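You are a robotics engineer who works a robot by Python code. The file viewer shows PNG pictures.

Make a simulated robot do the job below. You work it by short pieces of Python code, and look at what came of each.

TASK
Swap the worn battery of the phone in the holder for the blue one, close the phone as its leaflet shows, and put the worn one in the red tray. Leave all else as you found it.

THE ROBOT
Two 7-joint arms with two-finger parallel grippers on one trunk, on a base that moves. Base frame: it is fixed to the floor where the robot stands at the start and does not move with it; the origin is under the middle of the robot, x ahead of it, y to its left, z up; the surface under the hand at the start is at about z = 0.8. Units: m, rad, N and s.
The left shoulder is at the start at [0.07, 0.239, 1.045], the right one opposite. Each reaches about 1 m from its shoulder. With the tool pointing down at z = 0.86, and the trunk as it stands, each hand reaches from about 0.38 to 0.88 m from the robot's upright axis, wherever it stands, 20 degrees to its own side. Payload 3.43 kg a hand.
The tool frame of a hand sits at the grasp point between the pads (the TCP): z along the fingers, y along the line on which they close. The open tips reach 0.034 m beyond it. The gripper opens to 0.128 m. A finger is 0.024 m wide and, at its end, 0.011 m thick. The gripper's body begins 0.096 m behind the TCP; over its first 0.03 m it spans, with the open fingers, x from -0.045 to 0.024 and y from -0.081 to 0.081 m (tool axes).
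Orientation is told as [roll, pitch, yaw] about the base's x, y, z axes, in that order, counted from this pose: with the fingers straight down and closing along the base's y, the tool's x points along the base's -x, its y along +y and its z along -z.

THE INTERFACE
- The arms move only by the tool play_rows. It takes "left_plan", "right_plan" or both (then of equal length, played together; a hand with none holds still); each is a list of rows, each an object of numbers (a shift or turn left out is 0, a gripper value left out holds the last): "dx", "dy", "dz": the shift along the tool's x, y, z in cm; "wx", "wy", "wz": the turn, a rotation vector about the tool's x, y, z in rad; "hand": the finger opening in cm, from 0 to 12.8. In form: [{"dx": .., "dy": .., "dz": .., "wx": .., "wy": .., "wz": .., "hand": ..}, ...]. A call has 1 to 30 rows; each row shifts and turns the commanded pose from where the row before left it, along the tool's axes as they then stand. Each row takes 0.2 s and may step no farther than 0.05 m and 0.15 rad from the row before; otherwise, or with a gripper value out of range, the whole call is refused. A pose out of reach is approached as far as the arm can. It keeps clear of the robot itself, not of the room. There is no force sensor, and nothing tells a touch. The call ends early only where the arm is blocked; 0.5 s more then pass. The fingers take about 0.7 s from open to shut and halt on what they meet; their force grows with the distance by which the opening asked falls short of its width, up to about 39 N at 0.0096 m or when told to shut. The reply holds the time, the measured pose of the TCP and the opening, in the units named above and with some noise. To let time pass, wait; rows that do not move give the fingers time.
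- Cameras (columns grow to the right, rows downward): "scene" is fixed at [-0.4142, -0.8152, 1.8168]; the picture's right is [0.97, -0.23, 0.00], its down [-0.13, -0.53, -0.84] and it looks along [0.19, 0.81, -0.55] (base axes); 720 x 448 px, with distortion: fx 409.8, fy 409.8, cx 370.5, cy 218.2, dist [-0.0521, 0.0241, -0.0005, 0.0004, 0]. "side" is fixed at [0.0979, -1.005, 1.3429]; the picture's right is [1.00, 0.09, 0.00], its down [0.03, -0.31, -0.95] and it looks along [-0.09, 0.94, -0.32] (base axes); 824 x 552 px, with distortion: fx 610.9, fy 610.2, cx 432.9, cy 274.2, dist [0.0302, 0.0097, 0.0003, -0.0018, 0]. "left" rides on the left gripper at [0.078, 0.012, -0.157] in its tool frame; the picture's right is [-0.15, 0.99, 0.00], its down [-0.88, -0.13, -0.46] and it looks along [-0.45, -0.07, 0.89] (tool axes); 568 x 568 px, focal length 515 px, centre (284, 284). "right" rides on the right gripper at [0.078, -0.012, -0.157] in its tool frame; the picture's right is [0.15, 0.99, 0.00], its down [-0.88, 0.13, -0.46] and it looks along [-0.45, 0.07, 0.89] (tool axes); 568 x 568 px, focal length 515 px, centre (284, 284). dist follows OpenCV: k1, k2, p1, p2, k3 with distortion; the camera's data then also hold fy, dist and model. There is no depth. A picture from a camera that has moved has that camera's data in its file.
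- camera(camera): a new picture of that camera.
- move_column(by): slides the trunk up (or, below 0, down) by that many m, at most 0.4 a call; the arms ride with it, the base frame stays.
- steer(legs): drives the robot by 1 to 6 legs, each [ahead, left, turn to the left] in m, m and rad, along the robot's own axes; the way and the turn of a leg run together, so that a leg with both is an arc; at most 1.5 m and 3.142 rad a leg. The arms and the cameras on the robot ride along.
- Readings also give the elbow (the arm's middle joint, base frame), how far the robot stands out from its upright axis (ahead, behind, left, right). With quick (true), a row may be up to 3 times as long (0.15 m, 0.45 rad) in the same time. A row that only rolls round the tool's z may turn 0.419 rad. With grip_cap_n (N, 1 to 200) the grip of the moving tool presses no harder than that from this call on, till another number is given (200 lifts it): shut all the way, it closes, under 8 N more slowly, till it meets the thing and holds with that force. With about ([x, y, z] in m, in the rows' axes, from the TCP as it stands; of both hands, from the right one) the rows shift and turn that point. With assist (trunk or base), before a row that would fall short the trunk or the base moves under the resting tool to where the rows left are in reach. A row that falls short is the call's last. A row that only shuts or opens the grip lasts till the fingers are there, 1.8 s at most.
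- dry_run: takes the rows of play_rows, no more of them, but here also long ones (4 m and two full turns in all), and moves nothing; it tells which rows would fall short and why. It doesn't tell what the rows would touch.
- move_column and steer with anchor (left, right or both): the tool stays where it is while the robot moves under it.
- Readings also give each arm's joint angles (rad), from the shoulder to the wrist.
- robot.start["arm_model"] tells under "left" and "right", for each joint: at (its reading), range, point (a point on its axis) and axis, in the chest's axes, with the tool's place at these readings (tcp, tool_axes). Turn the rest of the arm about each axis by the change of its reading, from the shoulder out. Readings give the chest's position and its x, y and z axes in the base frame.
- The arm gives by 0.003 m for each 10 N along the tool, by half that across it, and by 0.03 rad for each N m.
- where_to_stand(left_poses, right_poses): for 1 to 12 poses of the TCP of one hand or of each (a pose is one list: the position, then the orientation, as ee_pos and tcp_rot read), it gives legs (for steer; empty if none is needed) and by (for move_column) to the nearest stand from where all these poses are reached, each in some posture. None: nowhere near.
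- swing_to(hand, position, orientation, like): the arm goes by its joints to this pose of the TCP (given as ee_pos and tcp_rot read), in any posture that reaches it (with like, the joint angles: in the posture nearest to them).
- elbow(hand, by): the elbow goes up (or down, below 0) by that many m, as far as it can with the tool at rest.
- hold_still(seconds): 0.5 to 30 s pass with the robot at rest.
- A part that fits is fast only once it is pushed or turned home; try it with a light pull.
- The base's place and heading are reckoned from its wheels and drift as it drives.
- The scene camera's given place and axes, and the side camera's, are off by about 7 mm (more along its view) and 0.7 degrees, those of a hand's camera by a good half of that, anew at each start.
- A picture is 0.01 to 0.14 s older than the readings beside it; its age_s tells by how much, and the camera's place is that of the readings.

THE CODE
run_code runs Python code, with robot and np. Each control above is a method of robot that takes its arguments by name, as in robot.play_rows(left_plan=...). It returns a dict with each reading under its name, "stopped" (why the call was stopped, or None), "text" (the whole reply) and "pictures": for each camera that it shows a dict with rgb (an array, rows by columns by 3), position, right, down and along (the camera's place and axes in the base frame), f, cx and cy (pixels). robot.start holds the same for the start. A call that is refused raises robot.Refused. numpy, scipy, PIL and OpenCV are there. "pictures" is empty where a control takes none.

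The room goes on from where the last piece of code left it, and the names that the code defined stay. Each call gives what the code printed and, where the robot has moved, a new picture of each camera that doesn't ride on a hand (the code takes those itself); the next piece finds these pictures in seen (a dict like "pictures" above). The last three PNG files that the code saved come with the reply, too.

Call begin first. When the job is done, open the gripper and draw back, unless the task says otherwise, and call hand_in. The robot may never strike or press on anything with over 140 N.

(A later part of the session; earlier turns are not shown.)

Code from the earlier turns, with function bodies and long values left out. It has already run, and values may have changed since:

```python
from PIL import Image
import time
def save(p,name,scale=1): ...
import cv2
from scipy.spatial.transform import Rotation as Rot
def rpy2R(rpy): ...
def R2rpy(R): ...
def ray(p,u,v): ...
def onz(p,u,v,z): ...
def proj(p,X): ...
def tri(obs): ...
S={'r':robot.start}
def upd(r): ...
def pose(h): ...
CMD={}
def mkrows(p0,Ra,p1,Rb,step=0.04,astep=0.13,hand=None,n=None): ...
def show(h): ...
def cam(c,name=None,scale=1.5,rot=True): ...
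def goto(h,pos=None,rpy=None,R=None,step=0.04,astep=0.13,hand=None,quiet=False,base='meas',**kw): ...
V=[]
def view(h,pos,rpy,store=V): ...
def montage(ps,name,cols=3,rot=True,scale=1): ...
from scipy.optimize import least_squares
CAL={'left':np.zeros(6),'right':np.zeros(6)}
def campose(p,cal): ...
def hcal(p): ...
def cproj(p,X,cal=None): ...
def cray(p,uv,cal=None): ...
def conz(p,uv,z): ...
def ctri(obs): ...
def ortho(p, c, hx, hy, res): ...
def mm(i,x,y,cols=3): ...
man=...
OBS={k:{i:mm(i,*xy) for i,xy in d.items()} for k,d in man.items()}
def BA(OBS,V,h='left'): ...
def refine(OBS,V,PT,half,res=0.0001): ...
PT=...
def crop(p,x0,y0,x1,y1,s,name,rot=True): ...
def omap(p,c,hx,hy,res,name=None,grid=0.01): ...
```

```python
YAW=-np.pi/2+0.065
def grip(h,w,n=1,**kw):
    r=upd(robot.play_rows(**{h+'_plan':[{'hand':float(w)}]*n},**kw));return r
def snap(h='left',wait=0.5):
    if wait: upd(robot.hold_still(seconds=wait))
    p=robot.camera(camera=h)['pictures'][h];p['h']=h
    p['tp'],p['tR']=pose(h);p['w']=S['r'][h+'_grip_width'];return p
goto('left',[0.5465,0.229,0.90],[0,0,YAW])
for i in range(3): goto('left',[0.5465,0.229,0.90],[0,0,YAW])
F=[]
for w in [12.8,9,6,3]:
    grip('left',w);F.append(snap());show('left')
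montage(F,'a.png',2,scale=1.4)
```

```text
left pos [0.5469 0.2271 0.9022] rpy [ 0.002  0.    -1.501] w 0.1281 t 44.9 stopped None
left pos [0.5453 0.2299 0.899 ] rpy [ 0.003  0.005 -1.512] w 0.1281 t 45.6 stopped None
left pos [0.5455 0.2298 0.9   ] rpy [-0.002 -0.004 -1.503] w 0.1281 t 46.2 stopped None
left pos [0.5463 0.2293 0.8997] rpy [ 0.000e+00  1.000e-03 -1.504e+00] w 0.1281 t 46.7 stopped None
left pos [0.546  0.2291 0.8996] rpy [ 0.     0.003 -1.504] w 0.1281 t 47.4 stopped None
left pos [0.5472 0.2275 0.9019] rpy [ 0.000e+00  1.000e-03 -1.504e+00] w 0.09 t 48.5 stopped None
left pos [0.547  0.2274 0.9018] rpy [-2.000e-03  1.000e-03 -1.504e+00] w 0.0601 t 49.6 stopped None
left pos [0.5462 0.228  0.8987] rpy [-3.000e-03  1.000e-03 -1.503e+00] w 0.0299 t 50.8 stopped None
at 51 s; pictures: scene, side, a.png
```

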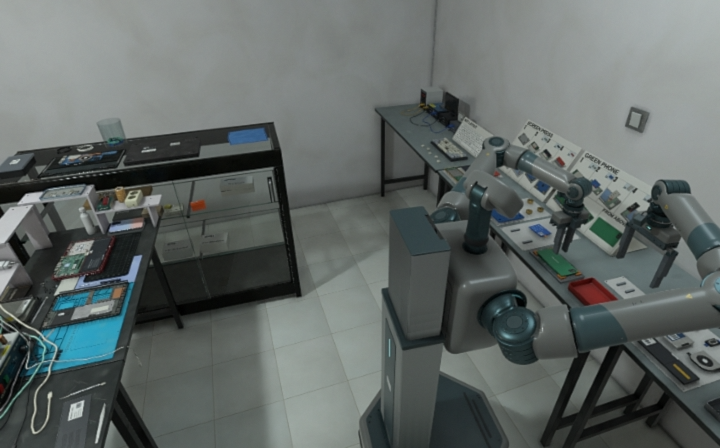

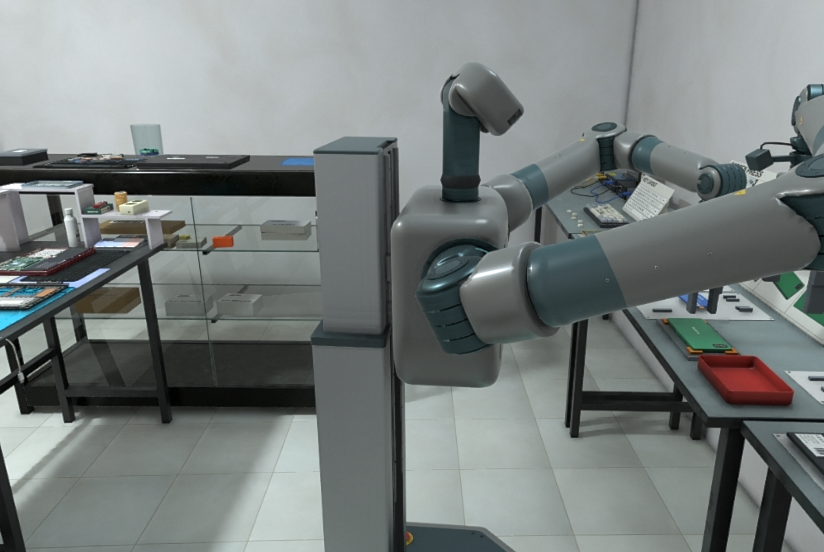

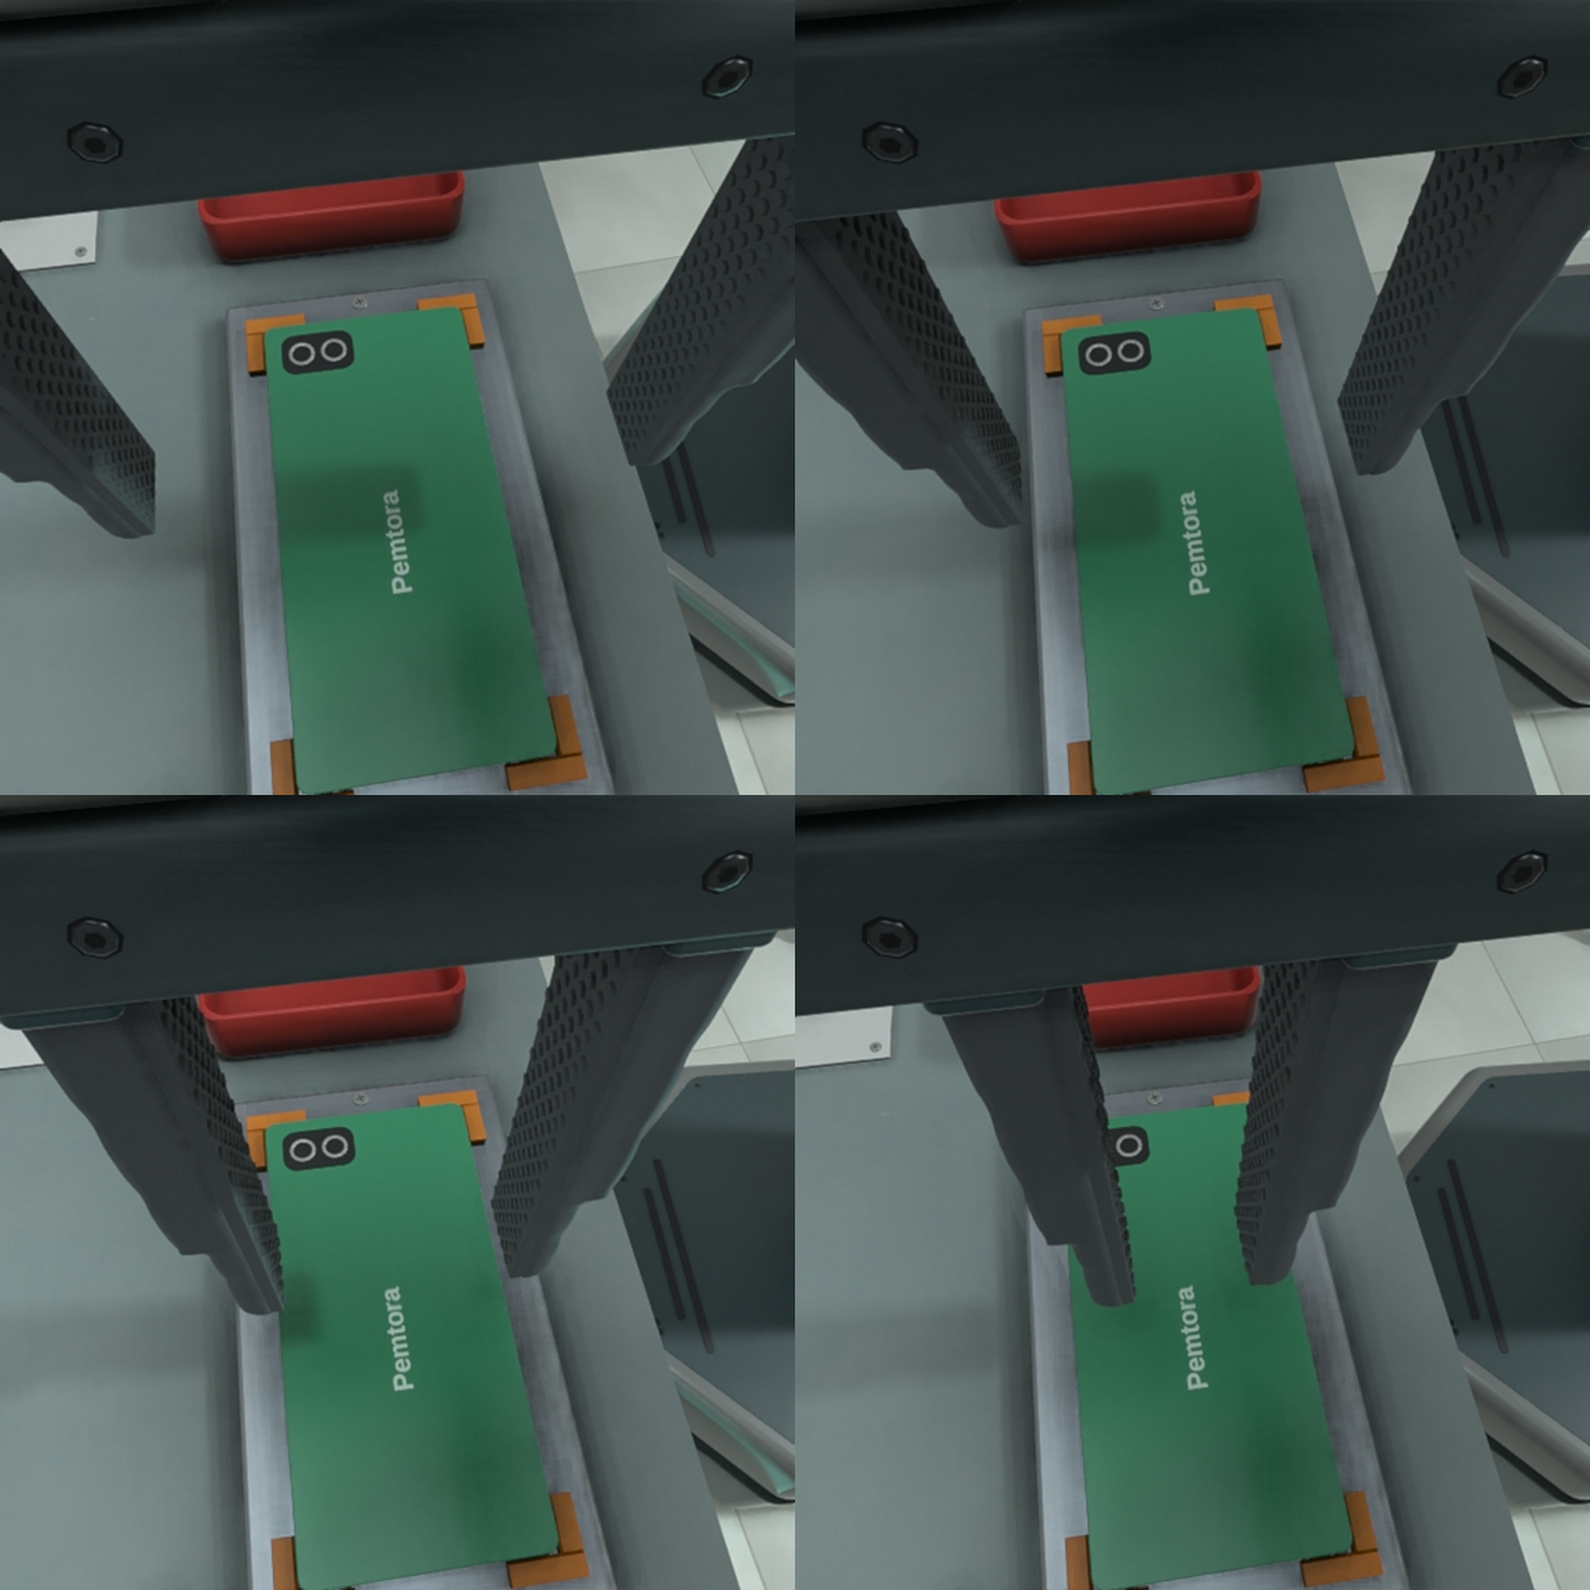

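```python
g=lambda im:cv2.cvtColor(im,cv2.COLOR_RGB2GRAY).astype(np.float32)
def shift(pa,pb,X,hx=0.004,hy=0.004,m=0.003,res=0.0001):
    T=g(ortho(pa,X,hx,hy,res));I=g(ortho(pb,X,hx+m,hy+m,res))
    C=cv2.matchTemplate(I,T,cv2.TM_CCOEFF_NORMED);_,mx,_,(a,b)=cv2.minMaxLoc(C)
    return np.array([m-b*res,m-a*res]),mx
for p in F:
    print(p['tp'],[ (np.round(shift(F[0],p,PT[k],*hh)[0]*1000,1).tolist()) for k,hh in [('sR',(.004,.004)),('r2',(.004,.004)),('txt',(.005,.019))]])
grip('left',9)
F2=[]
for i in range(5):
    upd(robot.play_rows(left_plan=[{}]));show('left');p=snap();show('left');F2.append(p)
    print('   ',[ (np.round(shift(F[0],p,PT[k],*hh)[0]*1000,1).tolist()) for k,hh in [('sR',(.004,.004)),('r2',(.004,.004)),('txt',(.005,.019))]],S['r']['left_joint angles'],S['r']['chest position'])
```

```text
[0.546  0.2291 0.8996] [[0.0, 0.0], [0.0, 0.0], [0.0, 0.0]]
[0.5472 0.2275 0.9019] [[1.0, 1.4], [0.9, 1.1], [0.9, 0.8]]
[0.547  0.2274 0.9018] [[1.0, 1.2], [0.9, 1.1], [1.0, 0.7]]
[0.5462 0.228  0.8987] [[1.8, 0.7], [1.6, 0.5], [1.7, 0.2]]
left pos [0.5462 0.2289 0.8994] rpy [-5.000e-03 -1.000e-03 -1.503e+00] w 0.0899 t 51.8 stopped None
left pos [0.5462 0.2289 0.8994] rpy [-5.000e-03 -1.000e-03 -1.503e+00] w 0.0899 t 52.3 stopped None
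    [[0.8, 1.2], [0.7, 1.0], [0.8, 0.5]] [1.995, 0.777, -1.887, 1.976, 1.843, -1.449, -0.368] [0.004, 0.0006, 1.0449]
left pos [0.5462 0.2289 0.8994] rpy [-5.000e-03 -1.000e-03 -1.503e+00] w 0.0899 t 52.6 stopped None
left pos [0.5462 0.2289 0.8994] rpy [-5.000e-03 -1.000e-03 -1.503e+00] w 0.0899 t 53.1 stopped None
    [[0.8, 1.2], [0.7, 0.9], [0.8, 0.5]] [1.995, 0.777, -1.887, 1.976, 1.843, -1.449, -0.368] [0.004, 0.0006, 1.0449]
left pos [0.5462 0.2289 0.8994] rpy [-5.000e-03 -1.000e-03 -1.503e+00] w 0.0899 t 53.4 stopped None
left pos [0.5462 0.2289 0.8994] rpy [-5.000e-03 -1.000e-03 -1.503e+00] w 0.0899 t 53.9 stopped None
    [[0.8, 1.2], [0.7, 0.9], [0.8, 0.5]] [1.995, 0.777, -1.887, 1.976, 1.843, -1.449, -0.368] [0.004, 0.0006, 1.0449]
left pos [0.5462 0.2289 0.8994] rpy [-5.000e-03 -1.000e-03 -1.503e+00] w 0.0899 t 54.2 stopped None
left pos [0.5462 0.2289 0.8994] rpy [-5.000e-03 -1.000e-03 -1.503e+00] w 0.0899 t 54.7 stopped None
    [[0.8, 1.2], [0.7, 0.9], [0.8, 0.5]] [1.995, 0.777, -1.887, 1.976, 1.843, -1.449, -0.368] [0.004, 0.0006, 1.0449]
left pos [0.5462 0.2289 0.8994] rpy [-5.000e-03 -1.000e-03 -1.503e+00] w 0.0899 t 55.0 stopped None
left pos [0.5462 0.2289 0.8994] rpy [-5.000e-03 -1.000e-03 -1.503e+00] w 0.0899 t 55.5 stopped None
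    [[0.8, 1.2], [0.7, 0.9], [0.8, 0.5]] [1.995, 0.777, -1.887, 1.976, 1.843, -1.449, -0.368] [0.004, 0.0006, 1.0449]
at 56 s; pictures: scene, side
```

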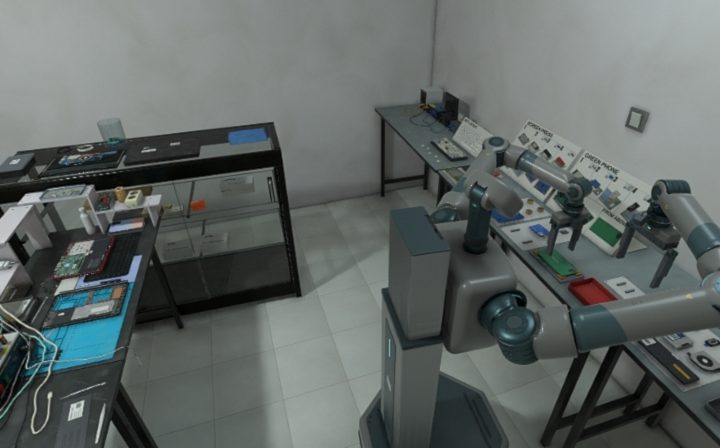

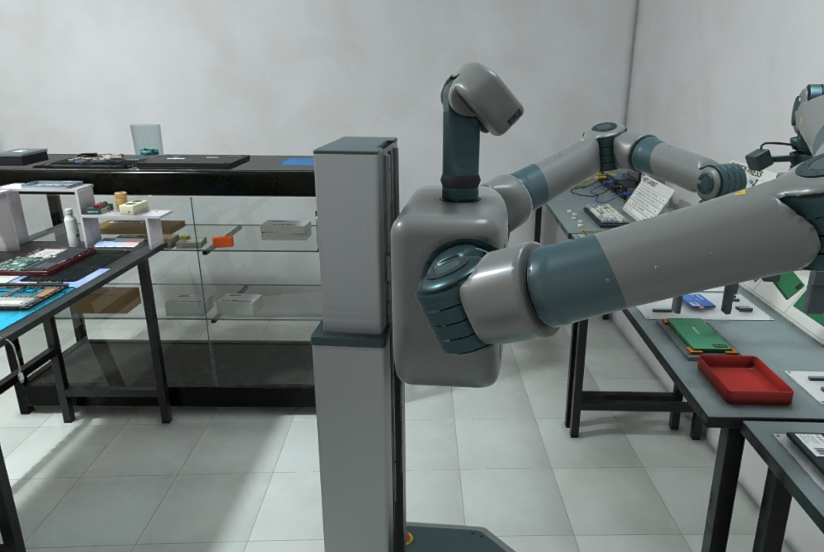

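```python
def pixshift(pa,pb,uv,h=10,m=6):
    u,v=int(round(uv[0])),int(round(uv[1]))
    T=cv2.resize(g(pa['rgb'])[v-h:v+h+1,u-h:u+h+1],None,fx=8,fy=8,interpolation=cv2.INTER_CUBIC)
    I=cv2.resize(g(pb['rgb'])[v-h-m:v+h+m+1,u-h-m:u+h+m+1],None,fx=8,fy=8,interpolation=cv2.INTER_CUBIC)
    C=cv2.matchTemplate(I,T,cv2.TM_CCOEFF_NORMED);_,mx,_,(a,b)=cv2.minMaxLoc(C)
    return np.array([a/8-m,b/8-m]),mx
for p in F+F2[:1]:
    print([pixshift(F[0],p,cproj(F[0],PT[k]))[0].tolist() for k in ['sR','r2','txt']])
# nominal mount
Ms=[];ts=[]
for p in V+F+F2[:1]:
    o,Rc=campose(p,np.zeros(6));Ms.append(p['tR'].T@Rc);ts.append(p['tR'].T@(o-p['tp']))
print(np.round(ts,4))
MR={'left':Rot.from_matrix(Ms).mean().as_matrix()};Mt={'left':np.mean(ts,0)};print(MR,Mt)
def tproj(Xt,h='left',cal=None,f=514.8):
    cal=CAL[h] if cal is None else cal
    o=Mt[h]+MR[h]@cal[:3];Rc=MR[h]@Rot.from_rotvec(cal[3:6]).as_matrix()
    d=(np.asarray(Xt)-o)@Rc
    return np.stack([283.5+f*d[...,0]/d[...,2],283.5+f*d[...,1]/d[...,2]],-1)
tiles=[]
for p in F:
    row=[]
    for s in [1,-1]:
        pts=np.array([[x,s*p['w']/2,0.034] for x in(-0.012,0.012)])
        uv=567-tproj(pts);c=uv.mean(0).round().astype(int)
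        a=np.ascontiguousarray(p['rgb'][::-1,::-1][c[1]-45:c[1]+45,c[0]-35:c[0]+35])
        a=cv2.resize(np.clip(a*1.6,0,255).astype(np.uint8),None,fx=6,fy=6,interpolation=cv2.INTER_CUBIC)
        for q in uv:
            q2=((q-(c-[35,45]))+0.5)*6-0.5;cv2.circle(a,tuple(int(round(x)) for x in q2),4,(255,0,0),1)
        row.append(a)
    tiles.append(np.vstack(row))
Image.fromarray(np.hstack(tiles)).save('a.png')
```

```text
[[0.0, 0.0], [0.0, 0.0], [0.0, 0.0]]
[[-1.125, -0.75], [-1.375, -0.625], [-1.625, -0.875]]
[[-0.625, -0.875], [-0.75, -1.0], [-1.0, -1.25]]
[[0.0, -0.5], [-0.125, -0.375], [-0.125, -0.625]]
[[0.75, -1.125], [0.75, -1.125], [0.75, -1.375]]
[[ 0.0786  0.0128 -0.1565]
 [ 0.0776  0.0121 -0.1557]
 [ 0.0773  0.0103 -0.1584]
 [ 0.0777  0.0116 -0.1562]
 [ 0.0774  0.0116 -0.1572]
 [ 0.0779  0.0113 -0.1574]
 [ 0.0764  0.0109 -0.1574]
 [ 0.0774  0.0122 -0.1575]
 [ 0.0782  0.0099 -0.1571]
 [ 0.077   0.0102 -0.1581]
 [ 0.0783  0.0102 -0.1546]
 [ 0.0783  0.0101 -0.1546]
 [ 0.0773  0.0123 -0.1578]
 [ 0.0762  0.0107 -0.1568]]
{'left': array([[-1.45632568e-01, -8.80656522e-01, -4.50816200e-01],
       [ 9.89338716e-01, -1.29746676e-01, -6.61415479e-02],
       [-2.43917862e-04, -4.55642284e-01,  8.90162934e-01]])} {'left': array([ 0.0775389 ,  0.01115967, -0.15681283])}
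at 56 s; pictures: a.png
```

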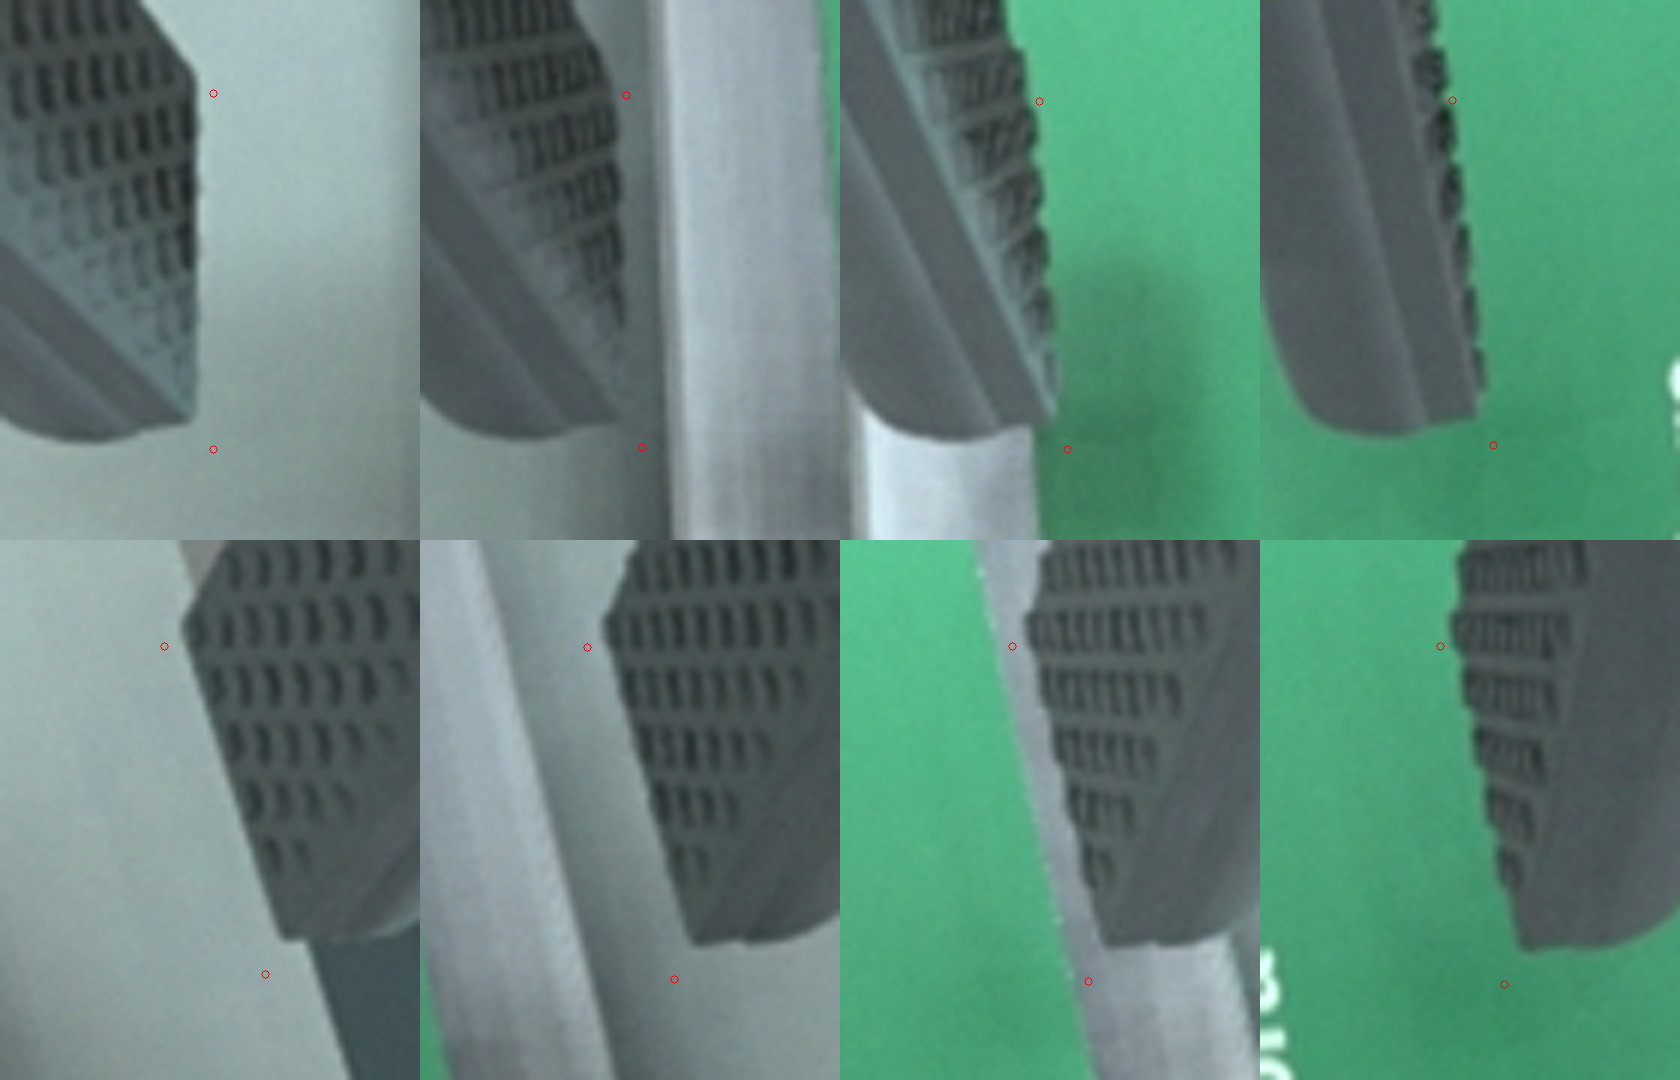

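```python
for p in F+F2[:1]:
    o,Rc=campose(p,np.zeros(6));Rt=Rc@MR['left'].T
    print(p['tp'],R2rpy(p['tR']).round(4),'| from cam',(o-Rt@np.array([0.078,0.012,-0.157])).round(4),R2rpy(Rt).round(4))
# finger corner observations
tile={(0,1):[(196,78),(193,420)],(1,1):[(190,80),(207,419)],(2,1):[None,(215,420)],(3,1):[None,(220,415)],
(0,-1):[(183,85),(283,400)],(1,-1):[(184,83),(274,405)],(2,-1):[(186,82),(266,406)],(3,-1):[(192,82),(263,411)]}
FO=[]
for (i,s),qs in tile.items():
    p=F[i];pts=np.array([[x,s*p['w']/2,0.034] for x in(-0.012,0.012)])
    c=(567-tproj(pts)).mean(0).round().astype(int)
    for sx,q in zip((-1,1),qs):
        if q: FO.append((sx,s,p['w'],567-((np.array(q)+0.5)/6-0.5+c-[35,45])))
print([(sx,s,w,(tproj([sx*.012,s*w/2,.034])-uv).round(1).tolist()) for sx,s,w,uv in FO])
```

```text
[0.546  0.2291 0.8996] [ 0.     0.003 -1.504] | from cam [0.5443 0.2278 0.9007] [-5.0000e-04  2.3000e-03 -1.5035e+00]
[0.5472 0.2275 0.9019] [-0.000e+00  1.000e-03 -1.504e+00] | from cam [0.5457 0.2278 0.8995] [ 1.4000e-03  1.7000e-03 -1.5031e+00]
[0.547  0.2274 0.9018] [-2.000e-03  1.000e-03 -1.504e+00] | from cam [0.5455 0.2277 0.8994] [ 3.0000e-04  1.2000e-03 -1.5031e+00]
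[0.5462 0.228  0.8987] [-3.000e-03  1.000e-03 -1.503e+00] | from cam [0.5463 0.2274 0.8994] [-0.004   0.0018 -1.5035]
[0.5462 0.2289 0.8994] [-5.000e-03 -1.000e-03 -1.503e+00] | from cam [0.545  0.2274 0.8991] [-4.9000e-03  1.1000e-03 -1.5036e+00]
[(-1, 1, 0.1281, [-2.9, -2.5]), (1, 1, 0.1281, [-3.3, -4.9]), (-1, 1, 0.09, [-2.6, -2.6]), (1, 1, 0.09, [-2.5, -4.7]), (1, 1, 0.0601, [-2.1, -4.9]), (1, 1, 0.0299, [-2.1, -5.0]), (-1, -1, 0.1281, [3.2, -3.6]), (1, -1, 0.1281, [3.0, -5.6]), (-1, -1, 0.09, [2.9, -4.0]), (1, -1, 0.09, [3.3, -5.6]), (-1, -1, 0.0601, [2.3, -4.1]), (1, -1, 0.0601, [2.9, -5.9]), (-1, -1, 0.0299, [2.1, -4.0]), (1, -1, 0.0299, [3.2, -5.6])]
at 56 s; pictures: none, as the robot has not moved
```

```python
CMD['left']=(np.array([0.5463,0.2282,0.9000]),rpy2R([-0.001,0.001,-1.5035]))
CMD['right']=pose('right')
def mv(h,pos=None,rpy=None,R=None,quiet=True,**kw):
    return goto(h,pos,rpy,R,base='cmd',quiet=quiet,**kw)
ERR=[]
def view(h,pos,rpy,store=None,**kw):
    mv(h,pos,rpy,**kw)
    p=snap(h);p['cp'],p['cR']=CMD[h]
    e=np.r_[(p['tp']-p['cp'])*1000,Rot.from_matrix(p['tR']@p['cR'].T).as_rotvec()*1000];ERR.append(e);print(np.round(pos,4),e.round(1))
    if store is not None: store.append(p)
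    return p
W=[]
view('left',[0.52,0.44,0.93],[0,0,YAW],W,hand=12.8)
view('left',[0.61,0.44,0.95],[0,0,YAW],W)
view('left',[0.70,0.44,0.92],[0,0,YAW],W)
view('left',[0.68,0.44,0.92],[0,0,-0.7],W)
view('left',[0.69,0.44,0.90],[0,-0.2,0],W)
view('left',[0.60,0.44,0.88],[0,-0.45,0],W)
view('left',[0.56,0.44,0.97],[0,0,0],W)
view('left',[0.58,0.40,0.95],[0,0,1.2],W)
view('left',[0.61,0.44,0.88],[0,0,YAW],W)
montage(W,'a.png')
```

```text
[0.52 0.44 0.93] [ 0.9  1.1 -0.2  2.8  3.2  2.8]
[0.61 0.44 0.95] [ 1.1  1.5 -0.1  2.9  1.2  2.8]
[0.7  0.44 0.92] [0.2 0.6 2.9 2.9 1.2 2.8]
[0.68 0.44 0.92] [ 1.1  1.   0.2 -0.5 -2.2  0. ]
[0.69 0.44 0.9 ] [ 1.5  1.3 -0.9 -2.  -1.  -1.4]
[0.6  0.44 0.88] [ 1.7  2.3  1.7 -1.8 -1.   5.1]
[0.56 0.44 0.97] [1.5 1.2 0.3 3.  4.  4. ]
[0.58 0.4  0.95] [0.4 2.2 1.5 0.  0.  0. ]
[0.61 0.44 0.88] [ 0.   1.3 -0.5  6.7  4.5  1.8]
at 78 s; pictures: scene, side, a.png
```

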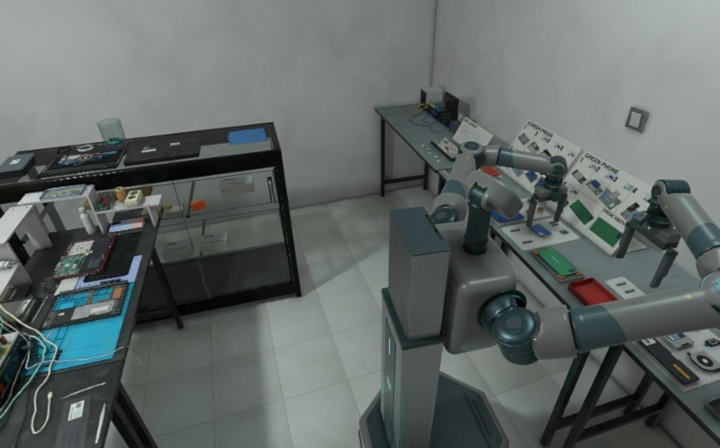

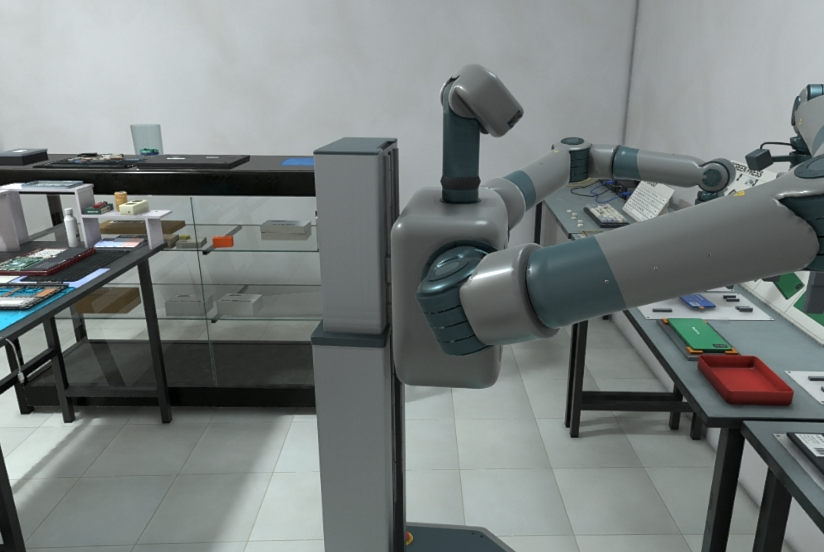

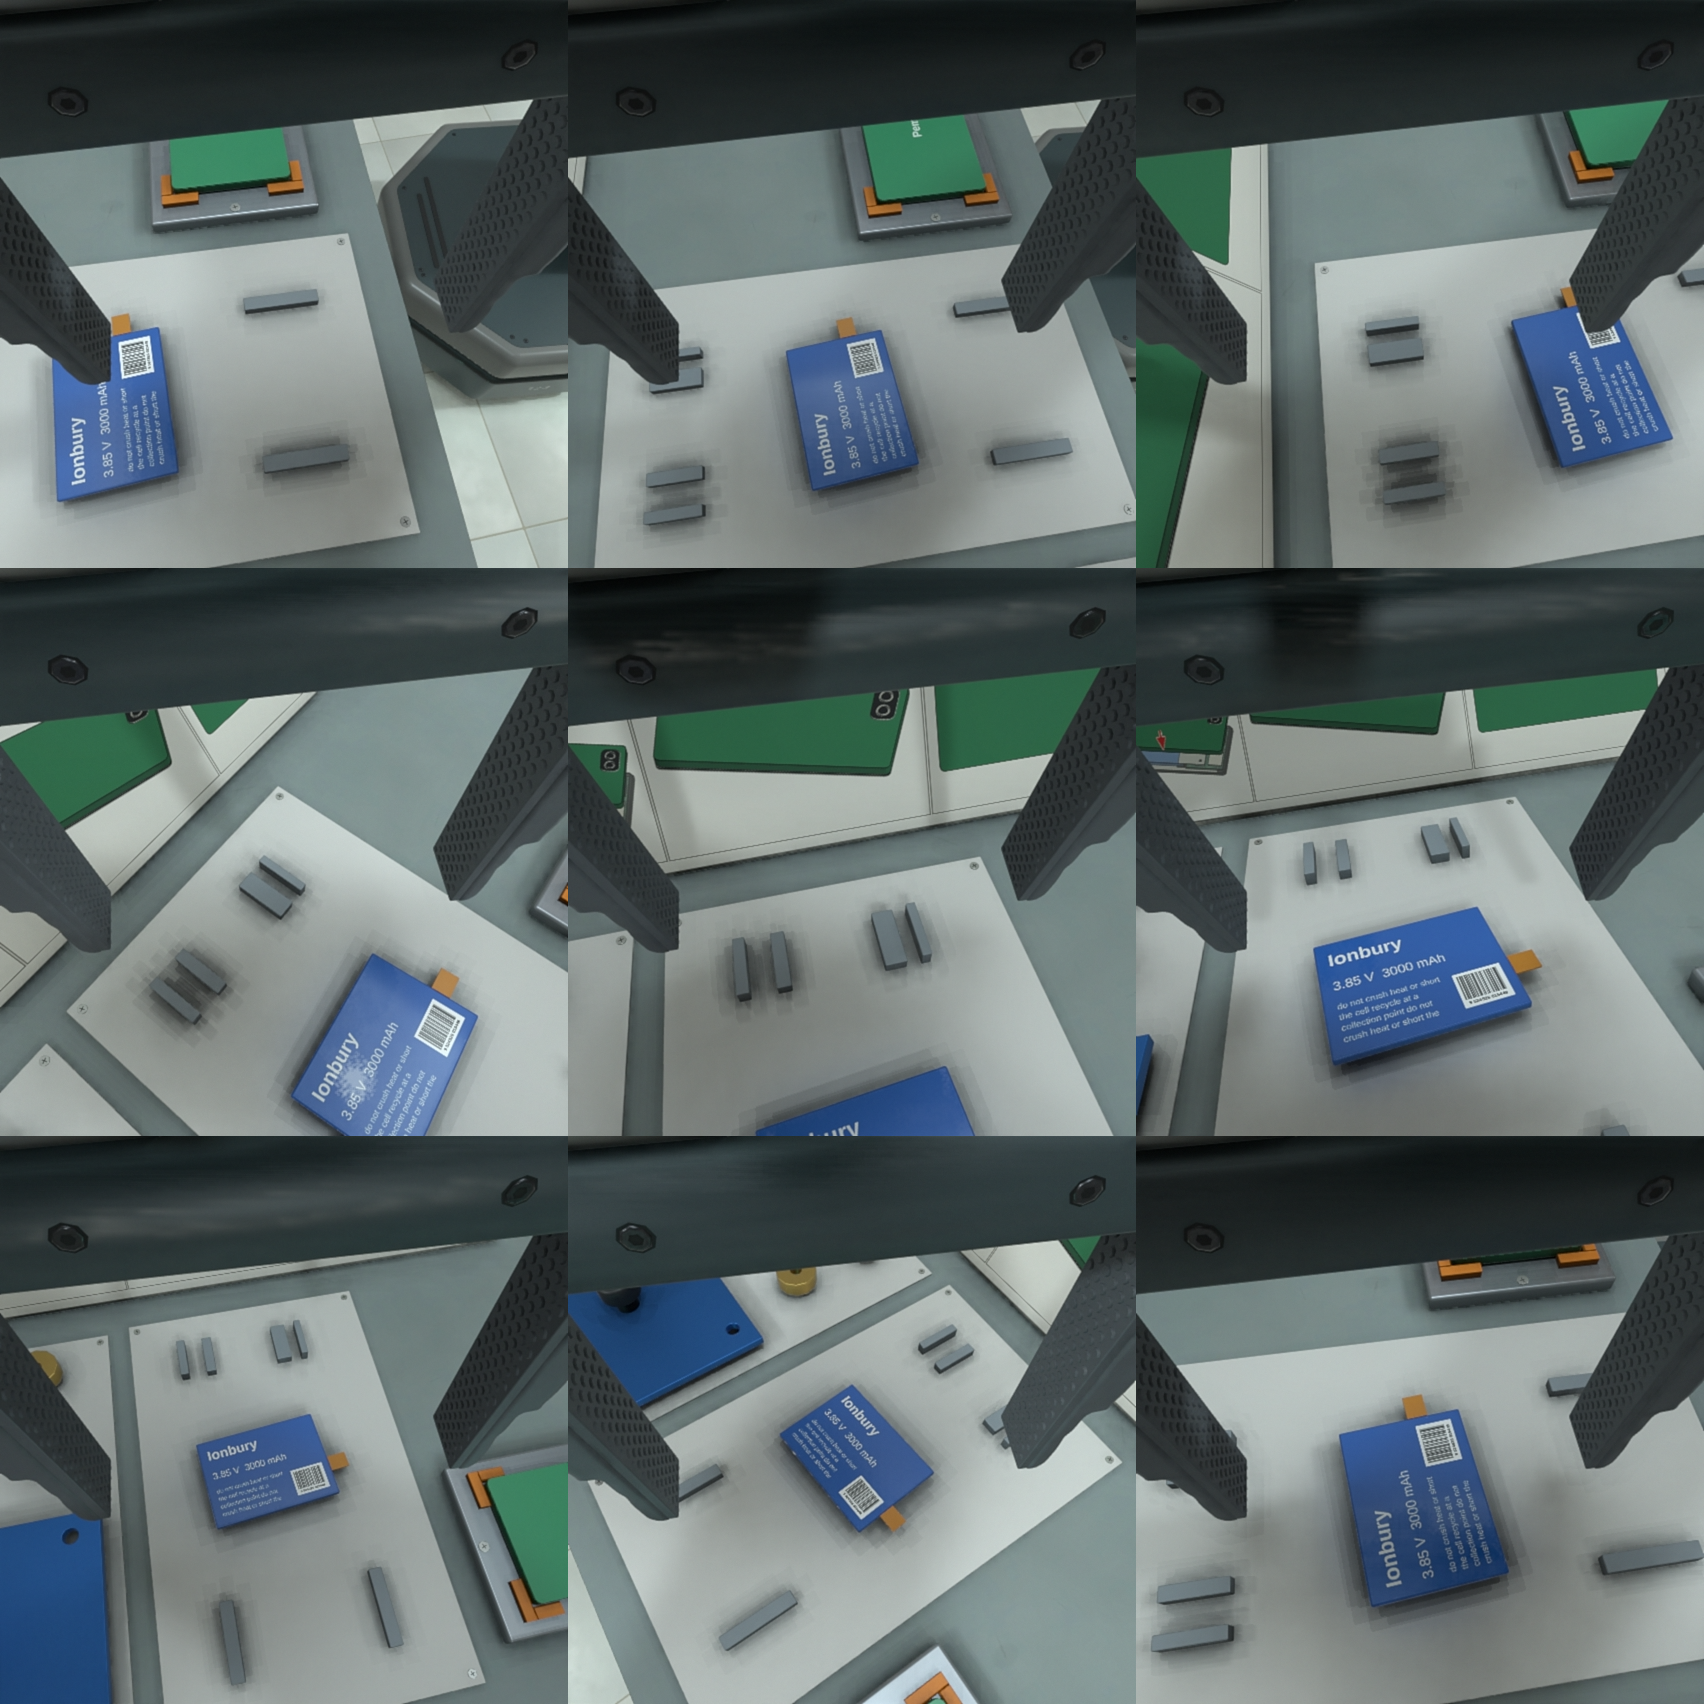

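```python
ALL=V+W
manW={'sM':{0:(341,241),6:(472,1673)},'sM2':{0:(405,521),1:(1128,509)},
'sM3':{2:(1324,269),3:(279,796),4:(974,866),5:(1510,802),6:(344,1297),7:(1109,1460)},
'sM4':{3:(82,1009),5:(1258,842),6:(137,1332),7:(948,1292)},
'sL':{0:(235,207),1:(935,217),6:(484,1547),8:(1522,1279)},
'bar':{0:(135,357),1:(864,357),3:(440,1029),5:(1483,986),6:(310,1477),7:(861,1497),8:(1436,1444)},
'ion':{0:(77,455),1:(822,444),2:(1568,420),5:(1364,951),6:(232,1450),7:(859,1418),8:(1388,1549)}}
for k,d in manW.items():
    OBS.setdefault(k,{})
    for i,xy in d.items(): OBS[k][9+i]=mm(i,*xy)
TN={'left':np.array([0.078,0.012,-0.157]),'right':np.array([0.078,-0.012,-0.157])}
Mt['left']=TN['left']
def prior(p):
    h=p.get('h','left')
    Rc=np.c_[p['right'],p['down'],p['along']];U,_,Vt=np.linalg.svd(Rc);Rc=U@Vt
    Rt=Rc@MR[h].T;t=np.array(p['position'])-Rt@TN[h]
    Rm=Rot.from_matrix([Rt,p['tR']]).mean([0.7,0.3]).as_matrix()
    return 0.55*t+0.45*p['tp'],Rm
def campose(p,cal):
    h=p.get('h','left')
    if 'T' not in p: p['T0']=prior(p);p['T']=p['T0']
    t,Rt=p['T']
    return t+Rt@(TN[h]+MR[h]@cal[:3]),Rt@MR[h]@Rot.from_rotvec(cal[3:6]).as_matrix()
def setT(p,d):
    if 'T0' not in p: p['T0']=prior(p)
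    t,Rt=p['T0'];p['T']=(t+d[:3],Rot.from_rotvec(d[3:6]).as_matrix()@Rt)
FP=[0.0116,0.001]
def BA2(OBS,V,PT,h='left'):
    ks=list(OBS);X0=[PT[k] if k in PT else ctri([(V[i],uv) for i,uv in OBS[k].items()])[0] for k in ks]
    n=len(ks);byv={}
    for j,k in enumerate(ks):
        for i,uv in OBS[k].items(): byv.setdefault(i,[]).append((j,uv))
    def f(x):
        cal=x[:6];fp=x[6:8];X=x[8:8+3*n].reshape(-1,3);D=x[8+3*n:].reshape(-1,6);res=[]
        for i,l in byv.items():
            setT(V[i],D[i]);res+=list(((cproj(V[i],X[[j for j,_ in l]],cal)-np.array([uv for _,uv in l]))/0.25).ravel())
        f.n=len(res)
        for sx,s,w,uv in FO: res+=list((tproj([sx*fp[0],s*(w/2+fp[1]),0.034],h,cal)-uv)/0.8)
        f.n2=len(res)
        return np.r_[res,(D/np.array([.0006]*3+[.0012]*3)).ravel(),cal[:3]/0.004,cal[3:6]/0.007]
    D0=[p.get('D',np.zeros(6)) for p in V]
    s=least_squares(f,np.r_[CAL[h],FP,np.ravel(X0),np.ravel(D0)],x_scale=1e-3,loss='soft_l1',f_scale=2,max_nfev=25)
    r=f(s.x);CAL[h]=s.x[:6];FP[:]=s.x[6:8]
    D=s.x[8+3*n:].reshape(-1,6)
    for p,d in zip(V,D): p['D']=d
    print('cal',s.x[:8].round(5),'rms px',0.25*np.sqrt(np.mean(r[:f.n]**2)).round(3),'finger',0.8*np.sqrt(np.mean(r[f.n:f.n2]**2)).round(3),'D',(D.std(0)*1000).round(2))
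    print('sd',np.sqrt(np.diag(np.linalg.inv(s.jac.T@s.jac)))[:11].round(5))
    return {k:s.x[8+3*j:11+3*j] for j,k in enumerate(ks)}
HALF={'txt':(0.005,0.019),'bar':(0.009,0.012),'ion':(0.005,0.015)}
t0=time.time()
PT=BA2(OBS,ALL,PT)
for it in range(2):
    refine(OBS,ALL,PT,HALF);PT=BA2(OBS,ALL,PT)
for k in PT: print(k,PT[k].round(4))
print(time.time()-t0)
omap(W[1],[0.61,0.44,0.811],0.145,0.11,0.0002,'a.png')
```

```text
cal [-0.00153 -0.00042  0.00591 -0.00395 -0.00286  0.00095  0.01165  0.00088] rms px 0.4695 finger 0.34800000000000003 D [0.49 0.38 0.5  0.41 0.36 1.48]
sd [0.00029 0.00029 0.0005  0.00135 0.00127 0.00109 0.0001  0.00014 0.0003
 0.00035 0.00055]
cal [-0.0016  -0.00051  0.00531 -0.0046  -0.00271  0.00198  0.01168  0.001  ] rms px 0.07325 finger 0.3448 D [0.44 0.34 0.4  0.28 0.13 0.64]
sd [0.00027 0.00027 0.00049 0.00125 0.0012  0.00104 0.0001  0.00013 0.00029
 0.00035 0.00054]
cal [-0.00162 -0.00041  0.00532 -0.00414 -0.00263  0.00198  0.01168  0.001  ] rms px 0.06425 finger 0.3456 D [0.43 0.33 0.4  0.27 0.14 0.64]
sd [0.00027 0.00027 0.00049 0.00125 0.00119 0.00104 0.0001  0.00013 0.00029
 0.00035 0.00054]
sR [0.5519 0.1367 0.8103]
sL [0.5403 0.3205 0.8104]
r1 [0.5748 0.1647 0.8194]
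r2 [0.563  0.1641 0.8194]
sM [0.4745 0.3466 0.8023]
txt [0.5453 0.2388 0.8192]
sM2 [0.4637 0.5101 0.8002]
sM3 [0.7487 0.364  0.8026]
sM4 [0.7384 0.5276 0.8026]
bar [0.598  0.418  0.8133]
ion [0.6248 0.4656 0.8134]
10.86196756362915
at 78 s; pictures: a.png
```

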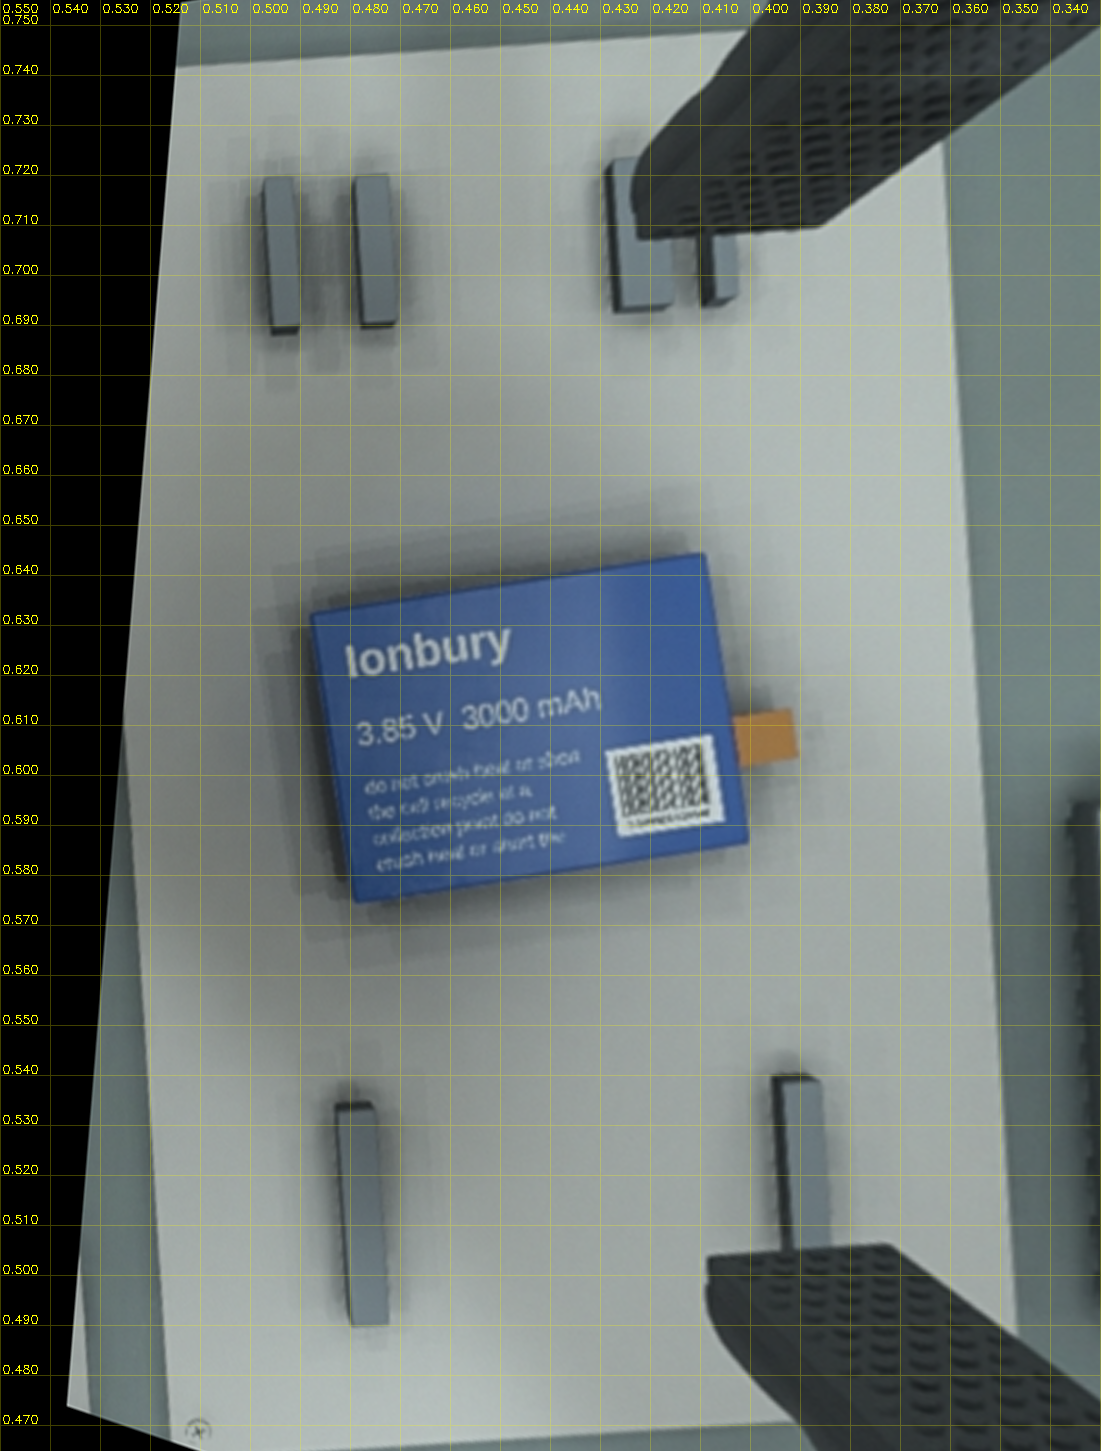

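```python
def tilesave(ims,name,cols):
    ims=list(ims)
    while len(ims)%cols: ims.append(np.zeros_like(ims[0]))
    Image.fromarray(np.vstack([np.hstack(ims[i:i+cols]) for i in range(0,len(ims),cols)])).save(name)
z=0.808
tilesave([omap(W[i],[0.513,0.435,z],0.032,0.06,0.00015) for i in (0,1,6,7)],'a.png',2)
tilesave([omap(W[i],[0.707,0.448,z],0.025,0.06,0.00015) for i in (2,3,4,5,6,7)],'b.png',2)
def vmap(p,c,u,hu,hz,res,grid=0.002):
    nu=int(round(2*hu/res))+1;nz=int(round(2*hz/res))+1
    a=-hu+res*np.arange(nu);b=hz-res*np.arange(nz)
    X=np.array(c)[None,None]+a[None,:,None]*np.array(u)[None,None]+b[:,None,None]*np.array([0,0,1.])
    uv=cproj(p,X).astype(np.float32);im=cv2.remap(p['rgb'],uv[...,0],uv[...,1],cv2.INTER_CUBIC)
    im=np.clip(im*1.5,0,255).astype(np.uint8)
    for z in np.arange(np.ceil((c[2]-hz)/grid),np.floor((c[2]+hz)/grid)+1)*grid:
        r_=int(round((c[2]+hz-z)/res))
        for x in range(0,nu,100): cv2.line(im,(x,r_),(x+15,r_),(255,255,0),1)
        cv2.putText(im,'%.3f'%z,(18,r_+4),0,0.4,(255,255,0),1)
    return im
PC=(PT['sR']+PT['sL'])/2;uL=PT['sL']-PT['sR'];uL[2]=0;uL/=np.linalg.norm(uL);uW=np.array([uL[1],-uL[0],0]);print(PC,uL,uW,np.arctan2(-uL[0],uL[1]))
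tilesave([vmap(V[1],np.r_[(PC-uW*0.038)[:2],0.815],-uL,0.085,0.01,0.0001),vmap(W[1],np.r_[(PC+uL*0.078)[:2],0.815],-uW,0.085,0.01,0.0001),vmap(V[8],np.r_[(PC+uW*0.038)[:2],0.815],uL,0.085,0.01,0.0001)],'c.png',1)
```

```text
[0.54613292 0.22863059 0.81036156] [-0.06293352  0.99801772  0.        ] [0.99801772 0.06293352 0.        ] 0.0629751403851774
at 78 s; pictures: a.png, b.png, c.png
```

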